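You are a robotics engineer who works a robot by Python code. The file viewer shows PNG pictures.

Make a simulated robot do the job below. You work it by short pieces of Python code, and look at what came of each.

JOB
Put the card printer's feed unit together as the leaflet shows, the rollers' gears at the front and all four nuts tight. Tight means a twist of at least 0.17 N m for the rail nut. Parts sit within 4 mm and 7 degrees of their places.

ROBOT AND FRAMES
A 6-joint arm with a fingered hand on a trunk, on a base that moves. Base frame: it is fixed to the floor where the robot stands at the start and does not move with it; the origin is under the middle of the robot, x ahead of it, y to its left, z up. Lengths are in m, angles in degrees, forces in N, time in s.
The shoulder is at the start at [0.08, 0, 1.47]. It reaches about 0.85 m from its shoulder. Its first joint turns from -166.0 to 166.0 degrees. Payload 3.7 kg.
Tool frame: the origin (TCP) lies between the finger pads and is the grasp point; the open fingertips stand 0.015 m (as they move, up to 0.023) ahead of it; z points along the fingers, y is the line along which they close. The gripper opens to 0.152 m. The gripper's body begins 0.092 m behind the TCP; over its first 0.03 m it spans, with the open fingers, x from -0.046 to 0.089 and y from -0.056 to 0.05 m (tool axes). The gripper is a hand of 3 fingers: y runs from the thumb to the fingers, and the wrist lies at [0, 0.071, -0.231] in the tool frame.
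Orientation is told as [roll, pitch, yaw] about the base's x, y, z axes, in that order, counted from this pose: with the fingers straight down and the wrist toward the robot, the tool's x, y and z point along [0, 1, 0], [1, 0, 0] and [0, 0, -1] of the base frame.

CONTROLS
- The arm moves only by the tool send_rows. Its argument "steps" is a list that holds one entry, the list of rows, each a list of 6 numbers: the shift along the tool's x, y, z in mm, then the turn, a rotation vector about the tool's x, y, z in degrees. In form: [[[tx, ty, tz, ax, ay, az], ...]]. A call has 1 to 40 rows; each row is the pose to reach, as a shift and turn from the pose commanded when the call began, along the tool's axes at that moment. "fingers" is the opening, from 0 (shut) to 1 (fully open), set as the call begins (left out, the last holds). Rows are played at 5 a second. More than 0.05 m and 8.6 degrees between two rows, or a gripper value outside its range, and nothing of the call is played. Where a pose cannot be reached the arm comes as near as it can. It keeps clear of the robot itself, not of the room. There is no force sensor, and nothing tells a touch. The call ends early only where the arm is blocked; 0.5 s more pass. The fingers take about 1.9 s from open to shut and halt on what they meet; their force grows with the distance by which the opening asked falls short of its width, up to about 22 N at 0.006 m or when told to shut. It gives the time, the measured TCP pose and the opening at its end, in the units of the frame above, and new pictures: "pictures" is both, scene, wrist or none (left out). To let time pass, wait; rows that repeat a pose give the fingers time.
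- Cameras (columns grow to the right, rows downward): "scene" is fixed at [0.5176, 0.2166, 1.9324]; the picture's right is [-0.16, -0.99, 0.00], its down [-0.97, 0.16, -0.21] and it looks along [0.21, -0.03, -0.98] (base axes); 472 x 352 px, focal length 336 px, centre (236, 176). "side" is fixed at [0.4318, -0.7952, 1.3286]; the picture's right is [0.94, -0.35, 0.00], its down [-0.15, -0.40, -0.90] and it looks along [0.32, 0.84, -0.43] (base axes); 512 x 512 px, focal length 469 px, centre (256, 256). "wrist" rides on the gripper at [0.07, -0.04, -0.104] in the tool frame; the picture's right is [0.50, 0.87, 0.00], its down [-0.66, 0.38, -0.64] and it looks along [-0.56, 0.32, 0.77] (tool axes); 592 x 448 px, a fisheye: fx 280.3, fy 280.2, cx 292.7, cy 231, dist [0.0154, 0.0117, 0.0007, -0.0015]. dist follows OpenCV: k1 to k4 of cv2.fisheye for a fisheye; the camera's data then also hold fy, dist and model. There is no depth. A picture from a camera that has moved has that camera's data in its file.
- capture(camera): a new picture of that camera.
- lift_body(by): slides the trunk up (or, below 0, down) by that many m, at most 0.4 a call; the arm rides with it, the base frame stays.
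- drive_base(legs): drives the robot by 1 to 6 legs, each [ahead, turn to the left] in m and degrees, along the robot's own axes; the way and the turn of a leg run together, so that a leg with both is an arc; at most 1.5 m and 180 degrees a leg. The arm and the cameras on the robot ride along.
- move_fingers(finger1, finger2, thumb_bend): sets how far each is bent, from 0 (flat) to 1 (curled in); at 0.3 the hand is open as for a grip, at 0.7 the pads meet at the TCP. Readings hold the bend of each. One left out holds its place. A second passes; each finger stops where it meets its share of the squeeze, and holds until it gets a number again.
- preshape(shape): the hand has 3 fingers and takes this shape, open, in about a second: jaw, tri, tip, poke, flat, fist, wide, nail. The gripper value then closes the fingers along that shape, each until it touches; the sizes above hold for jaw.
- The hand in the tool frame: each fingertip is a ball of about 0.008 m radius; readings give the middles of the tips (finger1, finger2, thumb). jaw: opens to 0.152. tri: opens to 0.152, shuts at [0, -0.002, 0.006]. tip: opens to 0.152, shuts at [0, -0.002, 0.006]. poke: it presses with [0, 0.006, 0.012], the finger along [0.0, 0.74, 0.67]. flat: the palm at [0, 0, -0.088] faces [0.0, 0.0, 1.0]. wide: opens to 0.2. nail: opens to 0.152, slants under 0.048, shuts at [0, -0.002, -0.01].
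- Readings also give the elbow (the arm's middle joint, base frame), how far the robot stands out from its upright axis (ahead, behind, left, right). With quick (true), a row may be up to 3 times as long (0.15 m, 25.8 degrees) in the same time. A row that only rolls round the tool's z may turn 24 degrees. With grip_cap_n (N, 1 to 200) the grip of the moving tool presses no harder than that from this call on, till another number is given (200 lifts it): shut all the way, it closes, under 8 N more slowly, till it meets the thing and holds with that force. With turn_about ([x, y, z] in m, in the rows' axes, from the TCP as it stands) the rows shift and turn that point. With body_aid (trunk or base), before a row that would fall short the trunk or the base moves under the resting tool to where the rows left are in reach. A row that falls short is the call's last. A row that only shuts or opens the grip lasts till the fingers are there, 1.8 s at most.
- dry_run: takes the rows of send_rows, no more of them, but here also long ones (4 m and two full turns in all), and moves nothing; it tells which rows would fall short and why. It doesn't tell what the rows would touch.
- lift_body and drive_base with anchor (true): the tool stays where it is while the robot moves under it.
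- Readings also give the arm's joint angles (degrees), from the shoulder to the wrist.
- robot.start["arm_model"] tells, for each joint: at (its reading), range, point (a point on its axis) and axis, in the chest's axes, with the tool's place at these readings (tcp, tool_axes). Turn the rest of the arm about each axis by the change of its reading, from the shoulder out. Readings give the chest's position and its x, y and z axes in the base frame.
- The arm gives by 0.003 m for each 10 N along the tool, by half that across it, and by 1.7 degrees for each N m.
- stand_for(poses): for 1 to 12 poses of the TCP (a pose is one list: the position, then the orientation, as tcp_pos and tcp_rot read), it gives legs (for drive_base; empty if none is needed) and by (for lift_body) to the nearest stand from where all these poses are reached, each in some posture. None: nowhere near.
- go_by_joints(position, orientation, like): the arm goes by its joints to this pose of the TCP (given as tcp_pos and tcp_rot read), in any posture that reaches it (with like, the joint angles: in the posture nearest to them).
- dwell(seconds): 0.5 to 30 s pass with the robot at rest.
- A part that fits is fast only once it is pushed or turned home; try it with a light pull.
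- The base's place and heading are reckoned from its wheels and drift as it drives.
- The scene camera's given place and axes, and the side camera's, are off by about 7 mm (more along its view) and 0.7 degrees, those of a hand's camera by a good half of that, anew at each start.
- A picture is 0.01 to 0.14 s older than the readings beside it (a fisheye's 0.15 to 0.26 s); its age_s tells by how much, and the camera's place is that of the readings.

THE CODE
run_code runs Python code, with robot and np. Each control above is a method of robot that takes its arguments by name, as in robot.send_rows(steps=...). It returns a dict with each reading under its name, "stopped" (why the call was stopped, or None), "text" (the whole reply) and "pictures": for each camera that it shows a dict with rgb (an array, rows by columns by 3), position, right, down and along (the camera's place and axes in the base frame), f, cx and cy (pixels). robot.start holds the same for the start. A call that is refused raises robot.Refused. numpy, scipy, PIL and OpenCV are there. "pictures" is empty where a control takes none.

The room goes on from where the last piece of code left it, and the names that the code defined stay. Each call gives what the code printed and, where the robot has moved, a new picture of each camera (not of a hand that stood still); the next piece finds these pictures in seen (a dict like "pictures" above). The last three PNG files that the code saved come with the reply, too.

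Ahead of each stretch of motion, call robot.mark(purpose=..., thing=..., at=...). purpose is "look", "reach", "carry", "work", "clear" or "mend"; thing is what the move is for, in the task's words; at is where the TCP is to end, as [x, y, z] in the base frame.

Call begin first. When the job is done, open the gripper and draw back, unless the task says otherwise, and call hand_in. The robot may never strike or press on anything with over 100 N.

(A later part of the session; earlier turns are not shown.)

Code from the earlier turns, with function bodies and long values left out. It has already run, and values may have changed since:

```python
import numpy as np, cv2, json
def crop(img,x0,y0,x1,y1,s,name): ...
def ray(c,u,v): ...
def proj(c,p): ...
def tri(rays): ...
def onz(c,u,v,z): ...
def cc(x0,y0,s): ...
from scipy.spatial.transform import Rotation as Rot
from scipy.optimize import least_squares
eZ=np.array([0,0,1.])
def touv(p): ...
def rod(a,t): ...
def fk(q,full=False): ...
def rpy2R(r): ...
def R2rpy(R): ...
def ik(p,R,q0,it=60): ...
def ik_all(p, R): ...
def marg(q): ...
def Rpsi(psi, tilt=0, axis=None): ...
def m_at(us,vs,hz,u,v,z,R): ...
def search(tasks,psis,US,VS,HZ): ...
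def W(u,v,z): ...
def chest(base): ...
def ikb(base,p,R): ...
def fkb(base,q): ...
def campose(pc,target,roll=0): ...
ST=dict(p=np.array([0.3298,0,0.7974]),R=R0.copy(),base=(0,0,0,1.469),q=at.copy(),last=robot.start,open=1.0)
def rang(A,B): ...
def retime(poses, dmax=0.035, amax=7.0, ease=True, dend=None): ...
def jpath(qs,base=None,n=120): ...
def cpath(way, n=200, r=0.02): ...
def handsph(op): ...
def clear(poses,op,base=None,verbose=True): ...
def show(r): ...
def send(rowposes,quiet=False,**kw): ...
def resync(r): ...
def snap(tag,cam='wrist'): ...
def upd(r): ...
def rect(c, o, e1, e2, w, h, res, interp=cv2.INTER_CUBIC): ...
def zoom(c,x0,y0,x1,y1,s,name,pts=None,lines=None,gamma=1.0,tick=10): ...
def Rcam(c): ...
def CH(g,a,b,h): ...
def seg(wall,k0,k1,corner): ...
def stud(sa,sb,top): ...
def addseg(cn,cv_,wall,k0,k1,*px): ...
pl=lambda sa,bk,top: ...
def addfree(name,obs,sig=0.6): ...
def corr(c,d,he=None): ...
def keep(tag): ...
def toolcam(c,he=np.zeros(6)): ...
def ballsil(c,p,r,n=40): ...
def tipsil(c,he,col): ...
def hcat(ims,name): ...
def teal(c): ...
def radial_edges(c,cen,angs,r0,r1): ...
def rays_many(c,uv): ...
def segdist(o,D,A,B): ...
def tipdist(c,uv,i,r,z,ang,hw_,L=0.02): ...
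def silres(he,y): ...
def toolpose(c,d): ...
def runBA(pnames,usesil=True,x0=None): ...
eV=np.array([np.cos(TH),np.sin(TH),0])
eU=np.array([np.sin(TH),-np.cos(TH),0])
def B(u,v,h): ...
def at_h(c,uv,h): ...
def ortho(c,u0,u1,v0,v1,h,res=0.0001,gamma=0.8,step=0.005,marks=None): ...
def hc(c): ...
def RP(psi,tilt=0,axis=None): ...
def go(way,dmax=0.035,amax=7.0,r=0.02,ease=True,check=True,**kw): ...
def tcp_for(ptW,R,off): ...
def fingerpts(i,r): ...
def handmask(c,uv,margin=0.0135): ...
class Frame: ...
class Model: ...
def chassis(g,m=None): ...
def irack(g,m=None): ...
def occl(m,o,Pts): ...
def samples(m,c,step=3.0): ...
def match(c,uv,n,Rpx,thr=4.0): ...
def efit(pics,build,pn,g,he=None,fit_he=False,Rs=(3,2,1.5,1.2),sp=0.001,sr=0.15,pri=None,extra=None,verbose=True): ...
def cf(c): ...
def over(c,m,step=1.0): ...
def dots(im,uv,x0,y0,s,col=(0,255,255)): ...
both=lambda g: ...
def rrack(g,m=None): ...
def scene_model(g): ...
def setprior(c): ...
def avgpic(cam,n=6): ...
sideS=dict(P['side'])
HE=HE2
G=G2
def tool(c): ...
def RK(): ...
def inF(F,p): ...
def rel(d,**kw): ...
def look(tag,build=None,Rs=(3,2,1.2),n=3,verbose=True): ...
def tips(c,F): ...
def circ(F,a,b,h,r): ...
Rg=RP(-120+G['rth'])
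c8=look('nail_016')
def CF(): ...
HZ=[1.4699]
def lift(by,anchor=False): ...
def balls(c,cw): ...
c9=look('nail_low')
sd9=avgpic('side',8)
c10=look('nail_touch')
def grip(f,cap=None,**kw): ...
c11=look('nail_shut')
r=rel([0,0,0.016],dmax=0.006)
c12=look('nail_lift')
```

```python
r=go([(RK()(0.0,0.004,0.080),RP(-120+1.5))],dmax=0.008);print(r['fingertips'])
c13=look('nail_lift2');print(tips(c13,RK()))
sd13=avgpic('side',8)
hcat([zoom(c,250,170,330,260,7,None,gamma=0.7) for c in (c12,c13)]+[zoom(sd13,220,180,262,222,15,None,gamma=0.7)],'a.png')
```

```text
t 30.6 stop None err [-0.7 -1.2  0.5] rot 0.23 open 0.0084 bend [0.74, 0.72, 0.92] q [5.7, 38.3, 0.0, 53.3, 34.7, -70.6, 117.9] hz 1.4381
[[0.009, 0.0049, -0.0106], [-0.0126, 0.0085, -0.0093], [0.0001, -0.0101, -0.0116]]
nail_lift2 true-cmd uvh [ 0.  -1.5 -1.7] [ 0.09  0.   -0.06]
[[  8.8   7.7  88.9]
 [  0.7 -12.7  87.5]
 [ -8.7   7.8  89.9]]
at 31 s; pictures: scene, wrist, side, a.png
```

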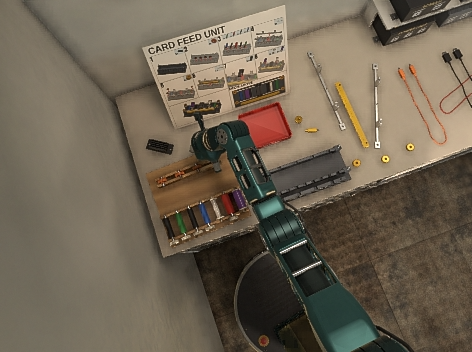

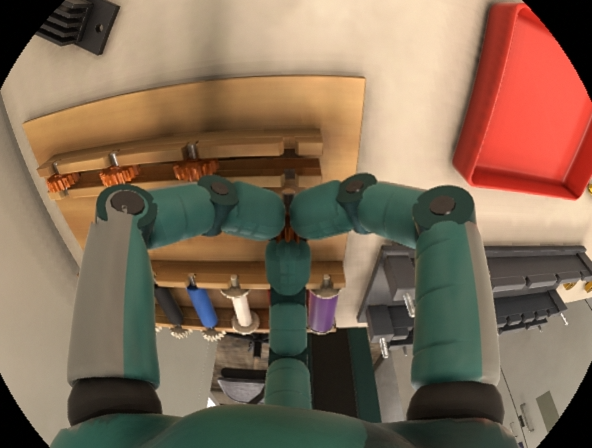

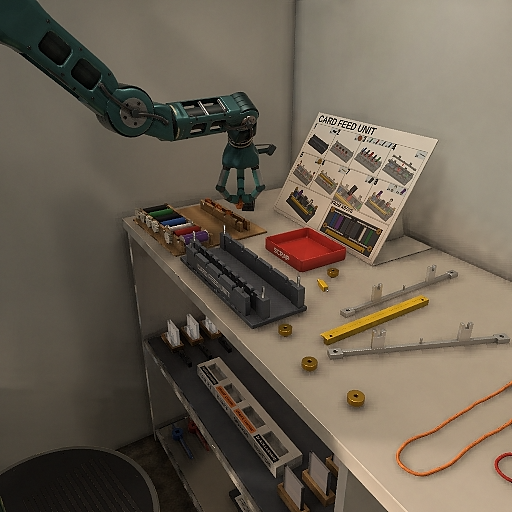

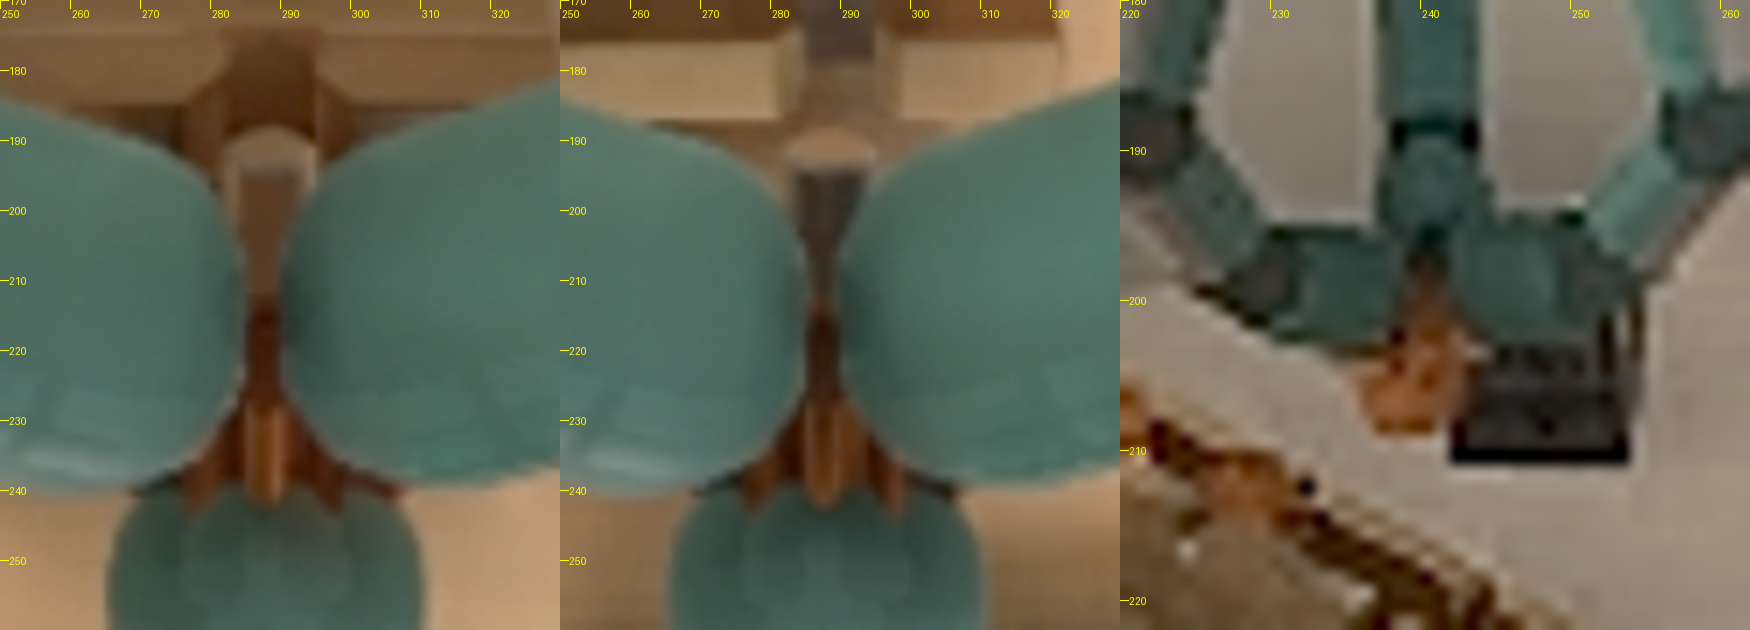

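```python
def tool_onz(c,uv,z):
    o,d=ray(toolcam(c,HE),*uv);return o+d*(z-o[2])/d[2]
p,R=tool(c11);g11=R.T@(RK()(0,0,0.0196)-p);print('gear in tool at grasp',g11*1000)
p,R=tool(c10);e10=R.T@(RK()(0,0.015,0.0196)-p);print('axle end px model',proj(toolcam(c10,HE),e10),'(seen 288.7,187.8)')
CD=np.array([np.cos(np.radians(-30)),np.sin(np.radians(-30)),0]) # tool direction toward the camera
e=tool_onz(c13,(288.2,191.3),g11[2]);GE=e-0.015*CD;print('gear now',GE*1000)
VG=-(G['bw']+G['t']/2-G['bo1'])/2
Rp=RP(-120+G['cth']);tgt=CF()(0.084,VG,G['hw']+0.0215)
pp=tcp_for(tgt,Rp,GE)+np.array([0,0.0015,0.001])@CF().M;print(touv(pp))
r=go([(B(-0.2,0.115,0.087),Rp),(pp+0.012*eZ-0.03*eU+0.017*eV,Rp),(pp,Rp)],dmax=0.025,r=0.03)
c14=look('idl1_over');p,R=tool(c14);print('gear in chassis',inF(CF(),p+R@GE)*1000,VG)
im=zoom(c14,200,130,380,290,6,None,gamma=0.7);dots(im,over(c14,chassis(G)),200,130,6).save('a.png')
```

```text
gear in tool at grasp [-5.7745  3.055   5.5779]
axle end px model [[287.9665 188.3697]] (seen 288.7,187.8)
gear now [-5.4779  3.3881  5.5779]
[ 0.0836 -0.042   0.0744]
t 34.5 stop None err [-0.7 -1.1  2. ] rot 0.29 open 0.0085 bend [0.74, 0.72, 0.92] q [52.6, 22.2, 0.0, 81.0, 41.5, -107.8, 89.4] hz 1.4381
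idl1_over true-cmd uvh [-0.9 -0.7  0.5] [-0.13  0.1   0.31]
gear in chassis [ 83.1571 -48.2773  70.2397] -0.049053091518518166
at 34 s; pictures: scene, wrist, side, a.png
```

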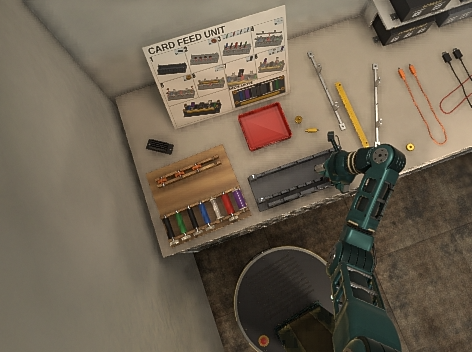

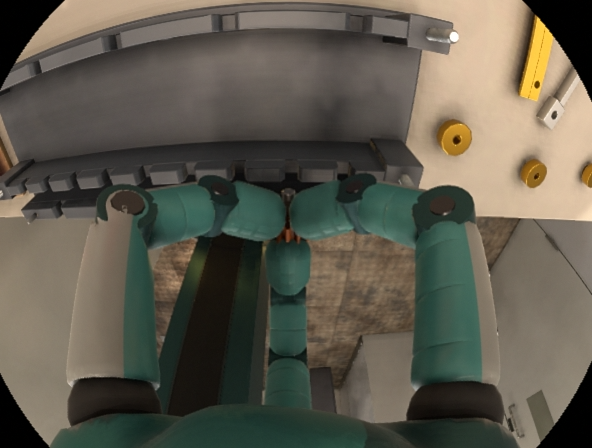

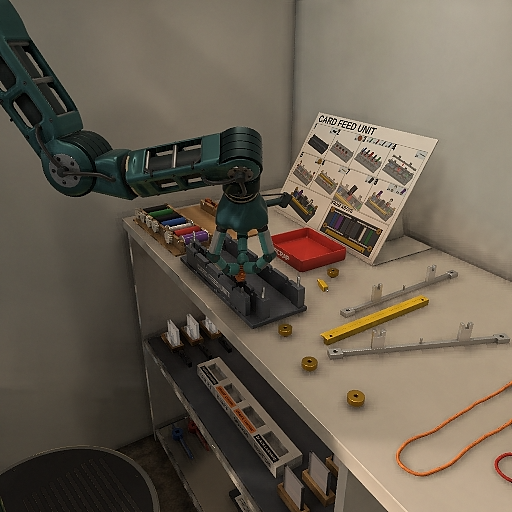

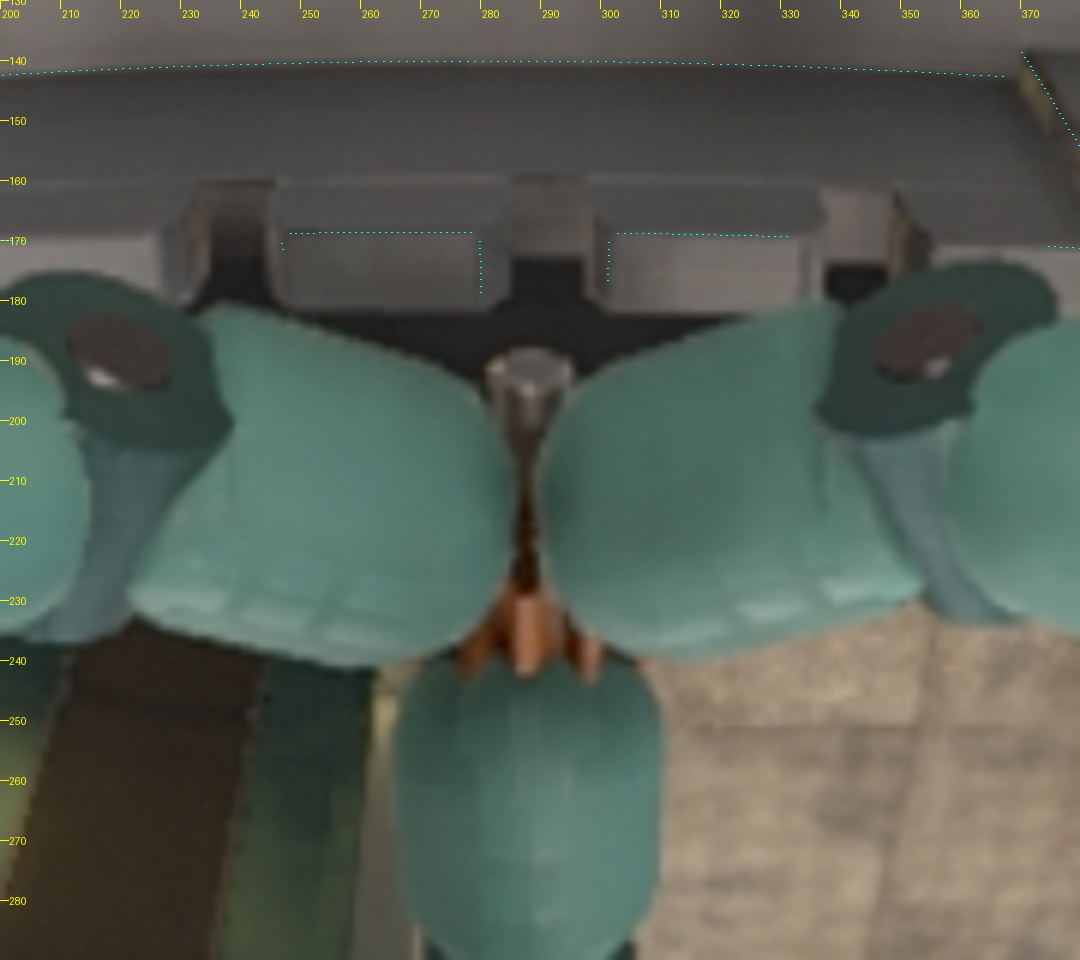

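```python
d=(np.array([0.084,VG,0.0412])-inF(CF(),p+R@GE));print(d)
p1=ST['p']+np.array([d[0],d[1],-0.006])@CF().M;p2=ST['p']+d@CF().M
r=go([(p1,Rp),(p2,Rp)],dmax=0.006,r=0.002)
c15=look('idl1_in');p,R=tool(c15);print('gear in chassis',inF(CF(),p+R@GE)*1000,r['fingertips'])
im=zoom(c15,200,130,380,290,6,None,gamma=0.7);dots(im,over(c15,chassis(G)),200,130,6).save('a.png')
```

```text
[ 0.0008 -0.0008 -0.029 ]
t 36.2 stop None err [ 2.  -0.6 13.8] rot 0.46 open 0.0125 bend [0.75, 0.73, 0.93] q [52.6, 22.5, 0.0, 76.5, 40.6, -104.2, 86.8] hz 1.4375
idl1_in true-cmd uvh [-0.9  1.   3.3] [-0.24 -0.09 -0.21]
gear in chassis [ 83.9317 -47.3896  44.0605] [[0.0094, 0.0046, -0.0112], [-0.0137, 0.0078, -0.0145], [-0.0006, -0.009, -0.0118]]
at 36 s; pictures: scene, wrist, side, a.png
```

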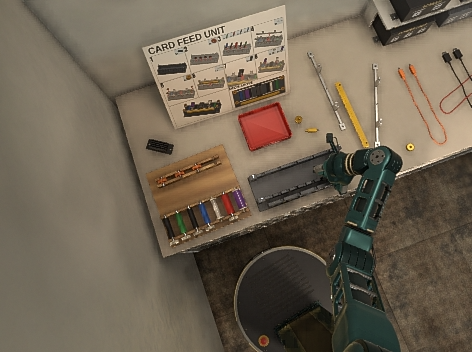

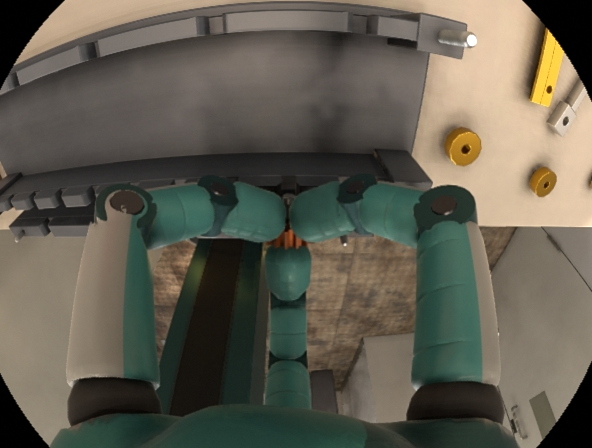

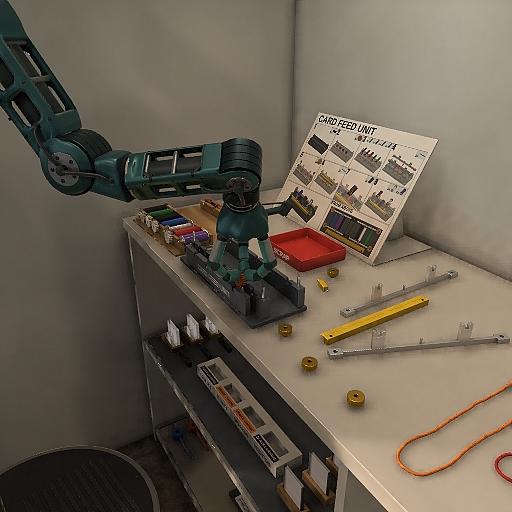

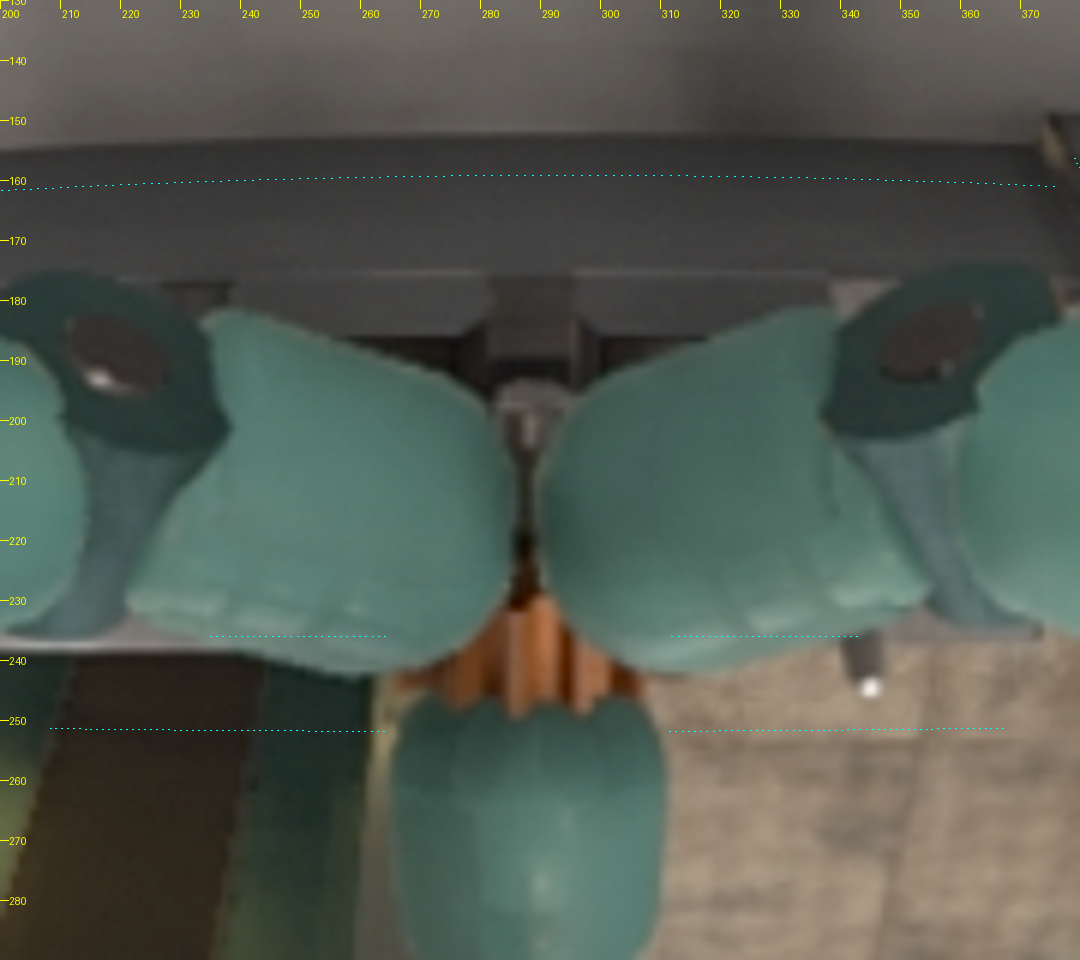

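```python
def refit(c,build=None,w=0.7,Rs=(3,2,1.2),verbose=True):
    p,R=toolpose(c,np.zeros(6));dd=np.r_[c['cp']-p,np.degrees(Rot.from_matrix(c['cR']@R.T).as_rotvec())]
    if np.linalg.norm(dd[:3])>0.0035 or np.linalg.norm(dd[3:])>0.6: w=0;Rs=(4,)+tuple(Rs)
    c['d0']=w*dd;c['d']=c['d0'].copy()
    efit([c],build or scene_model,[],G,Rs=Rs,sp=0.0012,sr=0.15,verbose=False)
    p,R=tool(c)
    if verbose: print(c['tag'],'true-cmd uvh',(np.array([eU,eV,eZ])@(p-c['cp'])*1000).round(1),np.degrees(np.array([eU,eV,eZ])@Rot.from_matrix(R@c['cR'].T).as_rotvec()).round(2))
    return c
def look(tag,build=None,Rs=(3,2,1.2),n=3,verbose=True):
    c=snap(tag);L=[c['rgb'].astype(float)]+[robot.capture(camera='wrist')['pictures']['wrist']['rgb'].astype(float) for i in range(n-1)]
    c['rgb']=np.mean(L,0).round().astype(np.uint8)
    return refit(c,build,Rs=Rs,verbose=verbose)
refit(c15);p,R=tool(c15);print('gear in chassis',inF(CF(),p+R@GE)*1000,tips(c15,CF()))
def idler_lines(c,F,a,b,h,col=(0,255,0)):
    L=[(proj(cf(c),circ(F,a,b+s*0.004,h,0.0145)),col) for s in (-1,1)]+[(proj(cf(c),circ(F,a,b+s*0.015,h,0.0025)),col) for s in (-1,1)]+[(proj(cf(c),circ(F,a,b+s*0.0065,h,0.005)),col) for s in (-1,1)]
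    return L
g_=inF(CF(),p+R@GE)
sd15=avgpic('side',8);sd15['d']=sideS['d']
im=zoom(c15,240,160,340,270,7,None,gamma=0.7,lines=idler_lines(c15,CF(),*g_));dots(im,over(c15,chassis(G)),240,160,7)
im2=zoom(sd15,215,255,270,305,16,None,gamma=0.6,lines=idler_lines(sd15,CF(),*g_))
hcat([im,im2],'a.png')
im=zoom(c10,250,170,330,260,9,None,gamma=0.7,lines=idler_lines(c10,RK(),0,0,0.0196));im2=zoom(c8,250,125,330,215,9,None,gamma=0.7,lines=idler_lines(c8,RK(),0,0,0.0196));hcat([im,im2],'b.png')
```

```text
idl1_in true-cmd uvh [-0.6  0.9 13.5] [ 0.06 -0.32 -0.14]
gear in chassis [ 84.2159 -47.3955  54.1887] [[ 92.6 -35.2  71. ]
 [ 83.8 -56.7  74.3]
 [ 75.9 -37.   71.5]]
at 36 s; pictures: a.png, b.png
```

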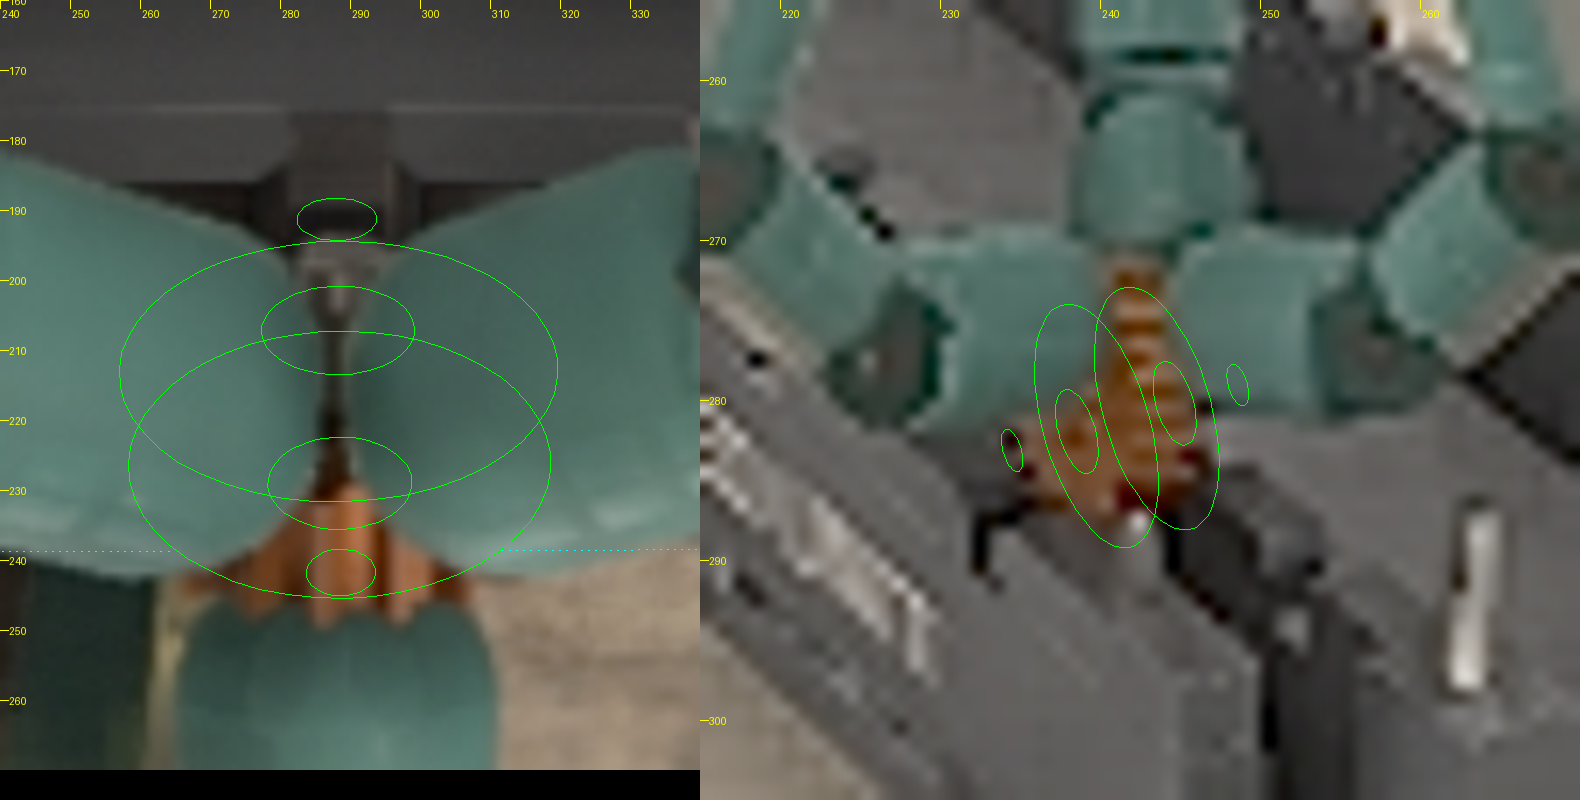

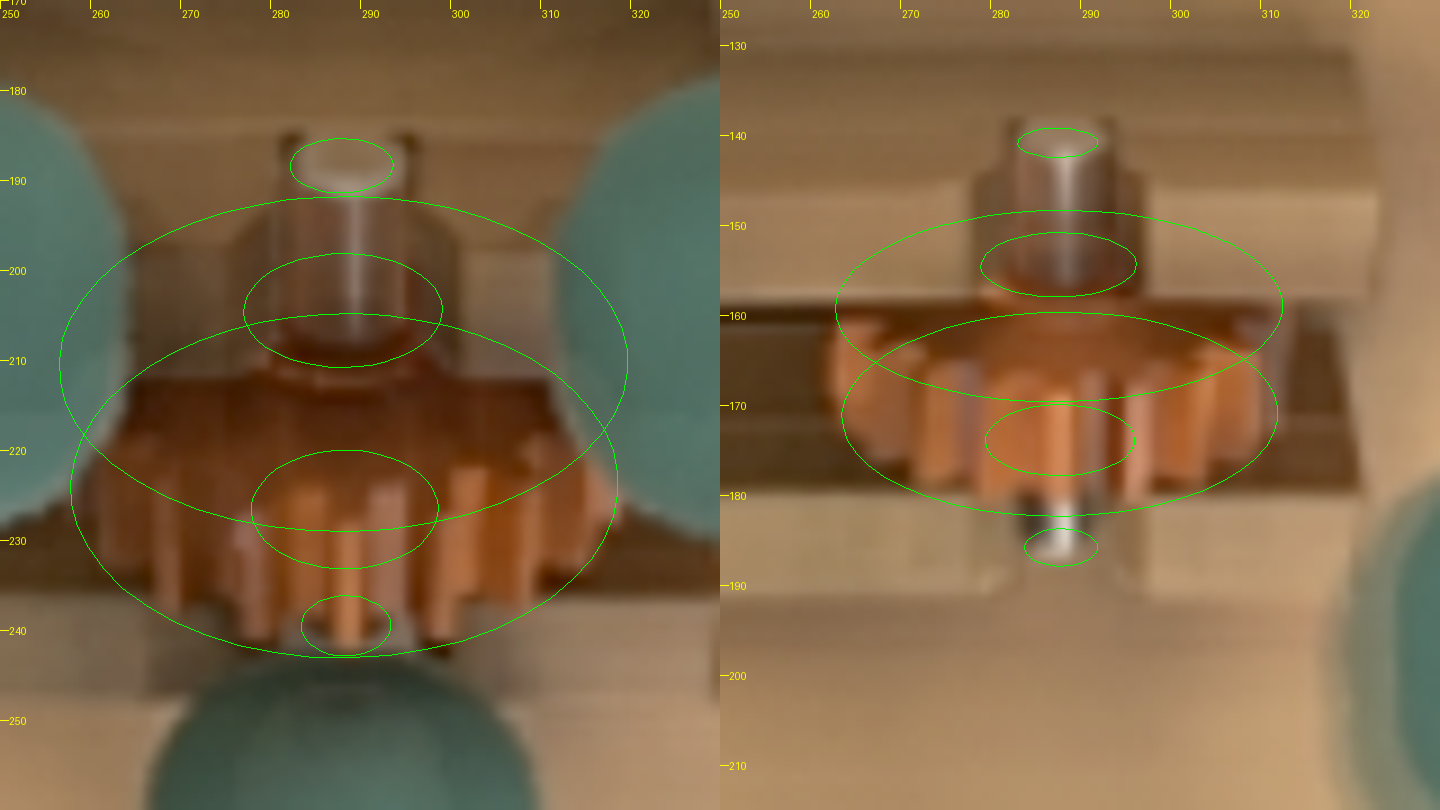

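```python
robot.mark(purpose='mend',thing='first idler gear',at=(ST['p']+0.024*eZ).tolist())
r=rel([0,0,0.024],dmax=0.006);print(r['fingertips'])
c16=look('idl1_up');p,R=tool(c16);g_=inF(CF(),p+R@GE);print(g_*1000,tips(c16,CF()))
sd16=avgpic('side',8);sd16['d']=sideS['d']
im=zoom(c16,240,160,340,270,7,None,gamma=0.7,lines=idler_lines(c16,CF(),*g_))
im2=zoom(sd16,215,250,270,300,16,None,gamma=0.6,lines=idler_lines(sd16,CF(),*g_)+balls(sd16,c16));dots(im2,over(sd16,chassis(G),0.5),215,250,16)
hcat([im,im2],'a.png')
```

```text
t 37.7 stop None err [-0.  -2.9  1.1] rot 0.31 open 0.009 bend [0.74, 0.72, 0.92] q [52.9, 22.1, 0.0, 79.8, 41.2, -106.7, 88.7] hz 1.4358
[[0.0092, 0.0051, -0.0099], [-0.014, 0.0081, -0.0095], [-0.0001, -0.0111, -0.0111]]
idl1_up true-cmd uvh [ 0.9 -1.1 -2.2] [-0.14 -0.17 -0.14]
[ 85.7404 -49.4375  62.4943] [[ 94.5 -37.6  78. ]
 [ 85.5 -59.1  77.6]
 [ 75.9 -37.5  79.1]]
at 38 s; pictures: scene, wrist, side, a.png
```

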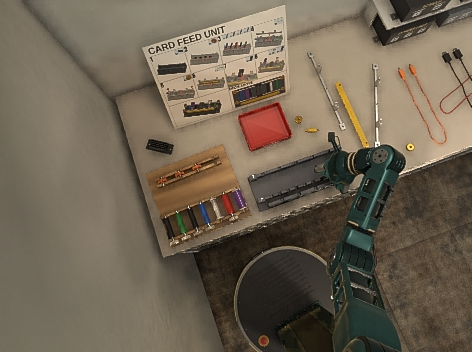

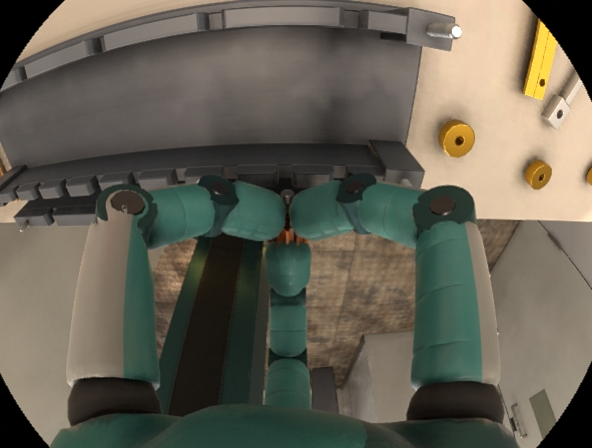

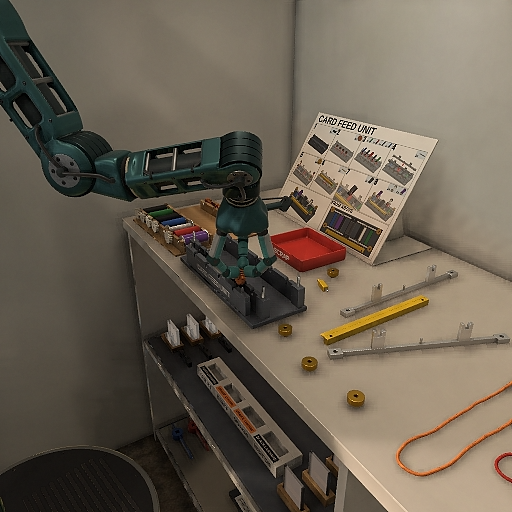

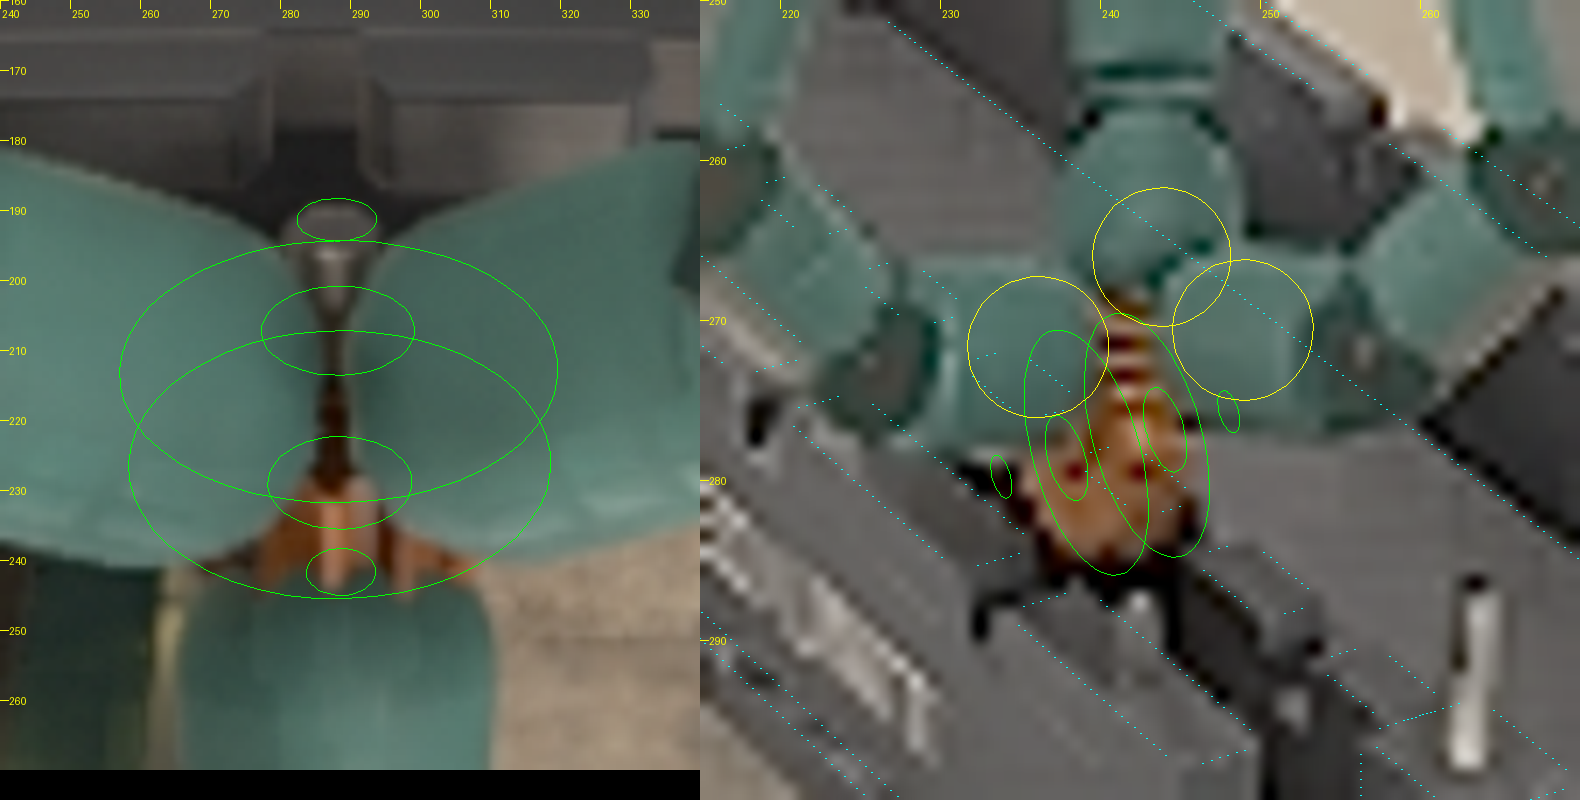

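```python
def gear_pts(F,x,r,b,t=np.linspace(0,2*np.pi,90)):
    a0,b0,h0,ti=x[:4];Rt=rod(np.array([1.,0,0]),-np.radians(ti))   # ti>0: top toward the back
    Q=np.stack([r*np.cos(t),b+0*t,r*np.sin(t)],1)@Rt.T+[a0,b0,h0];return F.o+Q@F.M
def hulld(c,Pts,uv):
    H=cv2.convexHull(proj(c,Pts).astype(np.float32));return np.array([cv2.pointPolygonTest(H,(float(u),float(v)),True) for u,v in uv])
def fit_gear(cw,cs,F,x0,axle,toothB,toothF,sil):
    def res(x):
        r=[(proj(cf(cw),gear_pts(F,x,0,0.015)[0])[0]-axle)/0.5,(proj(cf(cw),gear_pts(F,x,0.0145,0.004,np.array([np.pi/2])))[:,1]-toothB)/1.0,(proj(cf(cw),gear_pts(F,x,0.0145,-0.004,np.array([np.pi/2])))[:,1]-toothF)/1.0]
        if len(sil): r.append(hulld(cf(cs),np.vstack([gear_pts(F,x,0.0142,s*0.004) for s in(-1,1)]),sil)/0.4)
        return np.concatenate(r)
    o=least_squares(lambda y:res(y*[1e-3,1e-3,1e-3,1]),np.array(x0)*[1e3,1e3,1e3,1],diff_step=1e-3);return o.x*[1e-3,1e-3,1e-3,1],o.fun
def glines(c,F,x,col=(0,255,0)): return [(proj(cf(c),gear_pts(F,x,r,s*b)),col) for s in(-1,1) for r,b in ((0.0145,0.004),(0.0025,0.015))]
x,f=fit_gear(c16,sd16,CF(),[*g_,5],(287.3,192.3),229,243.5,[(234.8,279),(236.5,283),(240.5,285),(244,284),(245.3,279)]);print(x*[1e3,1e3,1e3,1],f.round(1))
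im=zoom(c16,260,175,320,255,10,None,gamma=0.6,lines=glines(c16,CF(),x))
im2=zoom(sd16,225,260,260,295,22,None,gamma=0.6,lines=glines(sd16,CF(),x))
hcat([im,im2],'a.png')
hcat([zoom(c,270,175,306,255,10,None,gamma=0.6) for c in (c11,c12,c14,c16)],'b.png')
```

```text
[ 85.2757 -50.7149  63.8643  12.867 ] [-0.3 -0.4 -0.3  1.6  0.5  1.2 -0.2  0.3  2.1]
at 38 s; pictures: a.png, b.png
```

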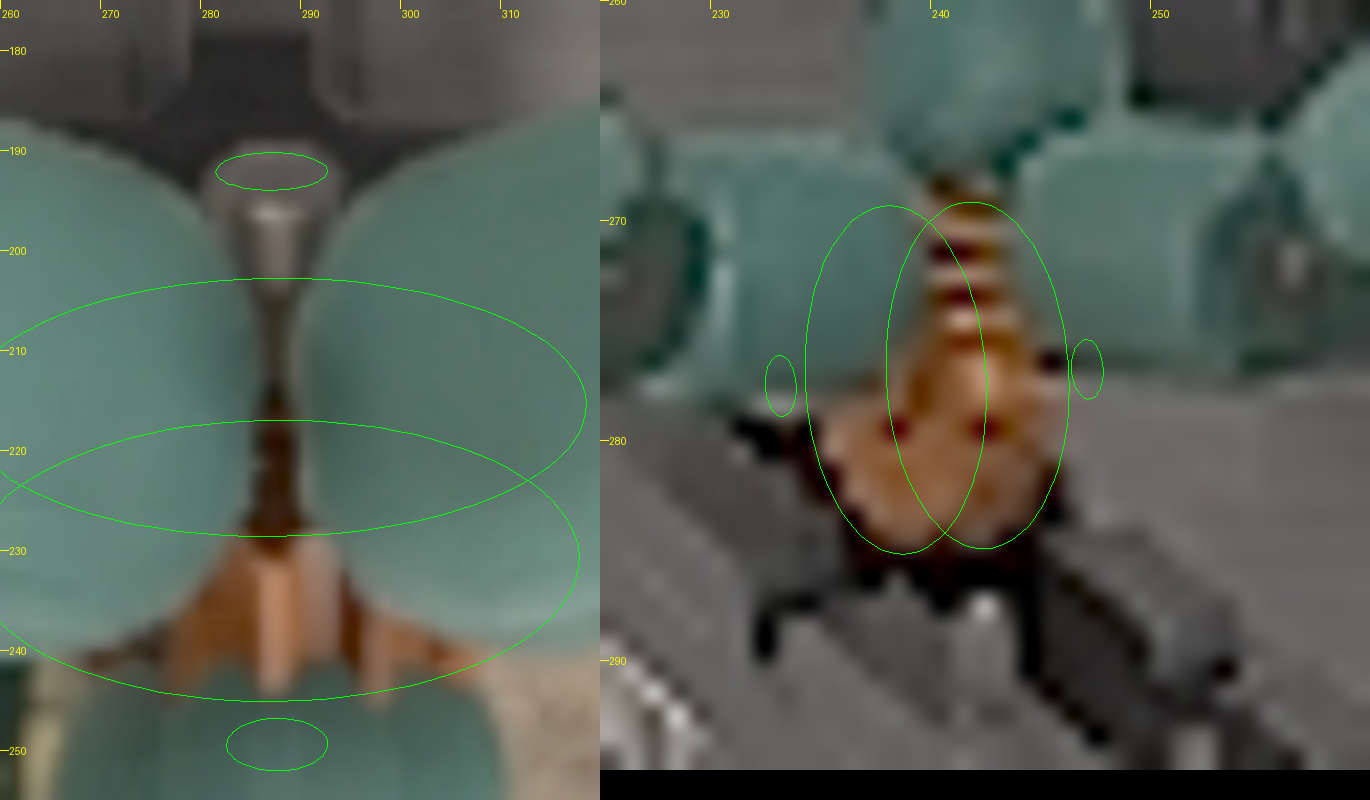

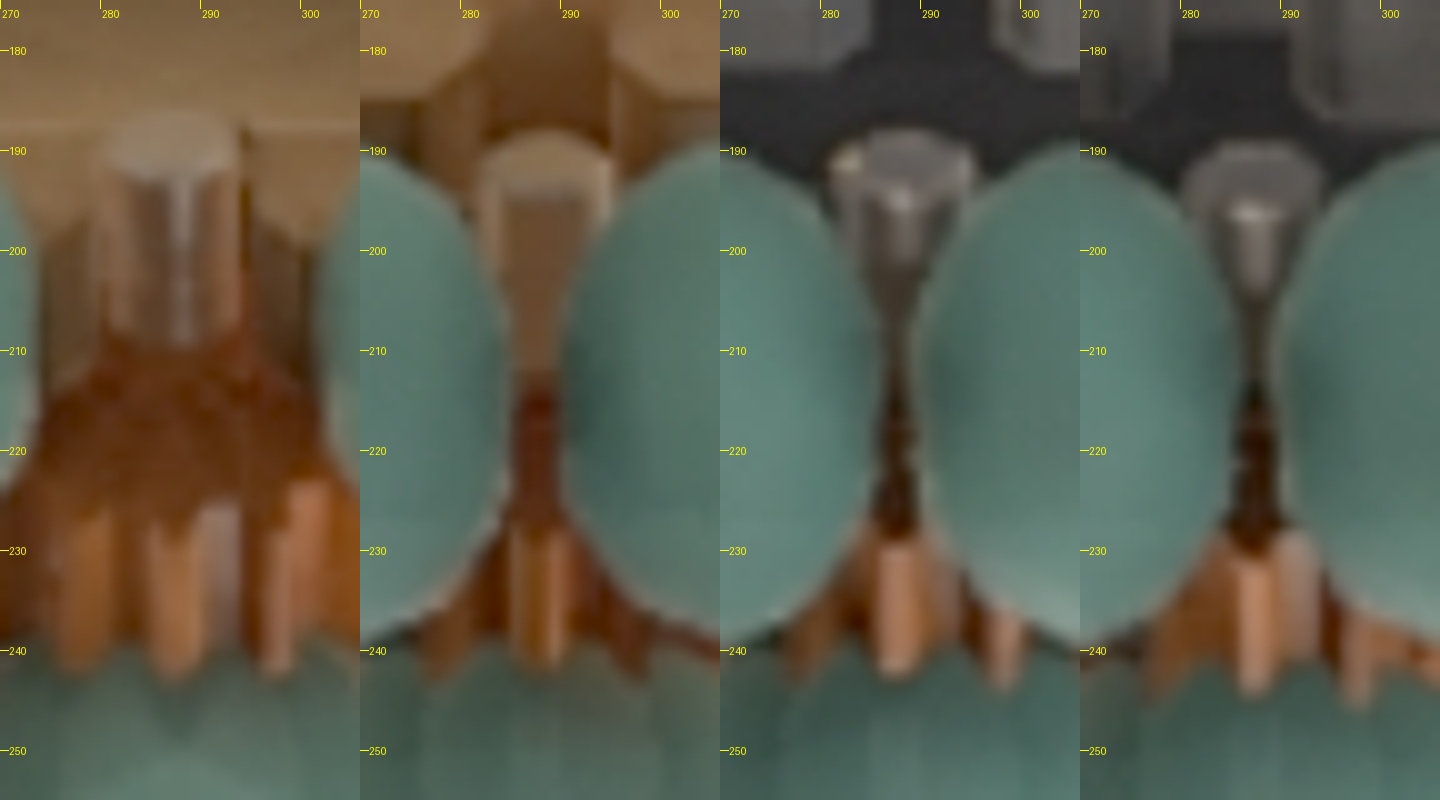

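```python
p,R=tool(c16);GE=R.T@(CF()(*x[:3])-p);print(GE*1000)
Rt=rod(CF().M[0],np.radians(11))@Rp    # about +u: top toward the front
print(Rt[:,2]@eV)
off=np.array([0.0009,-0.0011,-0.0015])@CF().M
pp=tcp_for(CF()(0.084,VG,0.0635),Rt,GE)-off
print(ikb(ST['base'],pp,Rt))
r=go([(pp,Rt)],dmax=0.006,amax=4)
c17=look('idl1_tilt');p,R=tool(c17);g_=inF(CF(),p+R@GE);print(g_*1000,tips(c17,CF()))
sd17=avgpic('side',8);sd17['d']=sideS['d']
x=[*g_,1.5]
hcat([zoom(c17,260,170,320,255,9,None,gamma=0.6,lines=glines(c17,CF(),x)),zoom(sd17,222,260,260,295,22,None,gamma=0.6,lines=glines(sd17,CF(),x))],'a.png')
```

```text
[-6.8168  3.6329  4.2097]
0.19080827591400984
[  56.688    16.4572    0.       86.5077   47.6578 -103.4712   81.9673]
t 39.0 stop None err [ 0.5 -0.6 -0.2] rot 0.33 open 0.009 bend [0.74, 0.72, 0.92] q [56.7, 16.6, 0.0, 86.1, 47.7, -103.3, 82.0] hz 1.4358
idl1_tilt true-cmd uvh [ 0.8 -1.5 -0.1] [-0.3   0.06 -0.08]
[ 83.8998 -49.4853  64.9082] [[ 93.2 -39.2  81.2]
 [ 84.2 -60.3  76.8]
 [ 74.5 -39.4  82.4]]
at 39 s; pictures: scene, wrist, side, a.png
```

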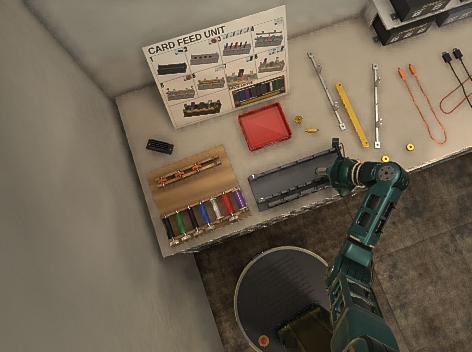

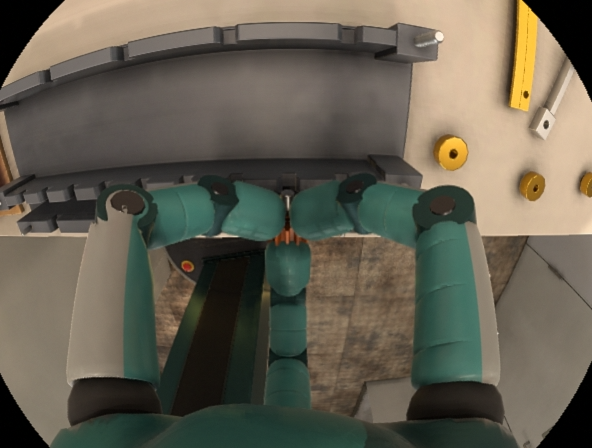

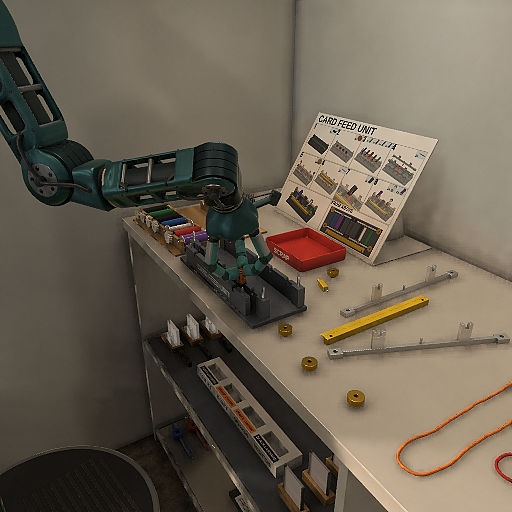

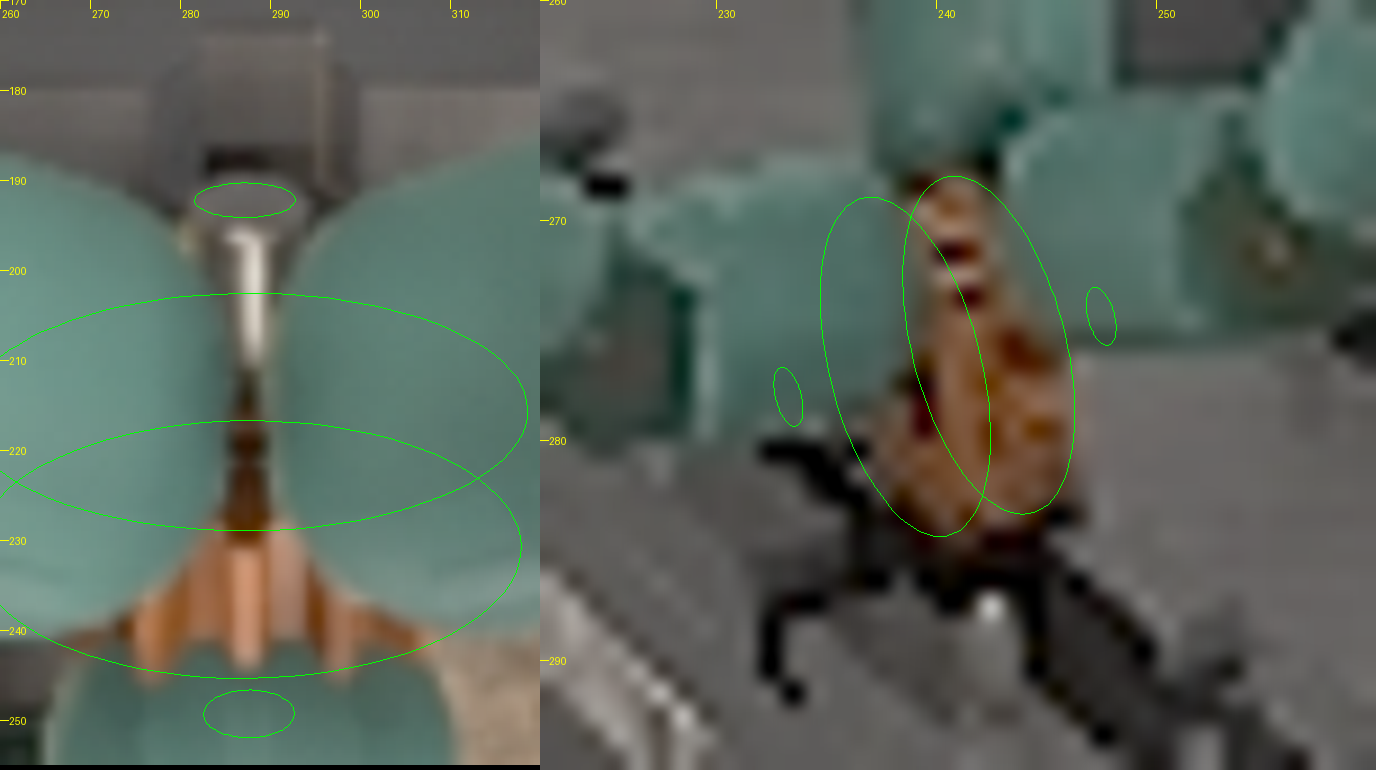

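```python
robot.mark(purpose='carry',thing='first idler gear',at=(ST['p']-0.021*eZ).tolist())
r=rel(np.array([0,0.0003,-0.011])@CF().M,dmax=0.005)
c18=look('idl1_a');p,R=tool(c18);g_=inF(CF(),p+R@GE);print(g_*1000)
if g_[2]<0.0562:
    r=rel(np.array([0.084-g_[0],0,-0.009])@CF().M,dmax=0.004)
    c18=look('idl1_b');p,R=tool(c18);g_=inF(CF(),p+R@GE);print(g_*1000,tips(c18,CF()))
sd17=avgpic('side',8);sd17['d']=sideS['d']
x=[*g_,1.5]
hcat([zoom(c18,260,170,320,255,9,None,gamma=0.6,lines=glines(c18,CF(),x)),zoom(sd17,222,265,260,300,22,None,gamma=0.6,lines=glines(sd17,CF(),x))],'a.png')
```

```text
t 40.2 stop None err [-1.1 -1.8  0.1] rot 0.36 open 0.009 bend [0.74, 0.72, 0.92] q [56.8, 16.4, 0.0, 83.9, 47.2, -101.7, 80.3] hz 1.4358
idl1_a true-cmd uvh [ 0.6 -1.2  0.3] [-0.36  0.06 -0.16]
[ 83.6843 -48.8767  54.313 ]
t 41.5 stop None err [ 0.2 -1.3 -1.3] rot 0.3 open 0.0089 bend [0.74, 0.72, 0.92] q [56.6, 16.4, 0.0, 82.1, 46.9, -100.4, 78.9] hz 1.4365
idl1_b true-cmd uvh [-0.  -0.8  0.1] [-0.1  -0.11 -0.23]
[ 83.3861 -48.4907  45.0972] [[ 92.7 -38.3  61.5]
 [ 83.6 -59.4  57. ]
 [ 74.  -38.4  62.6]]
at 41 s; pictures: scene, wrist, side, a.png
```

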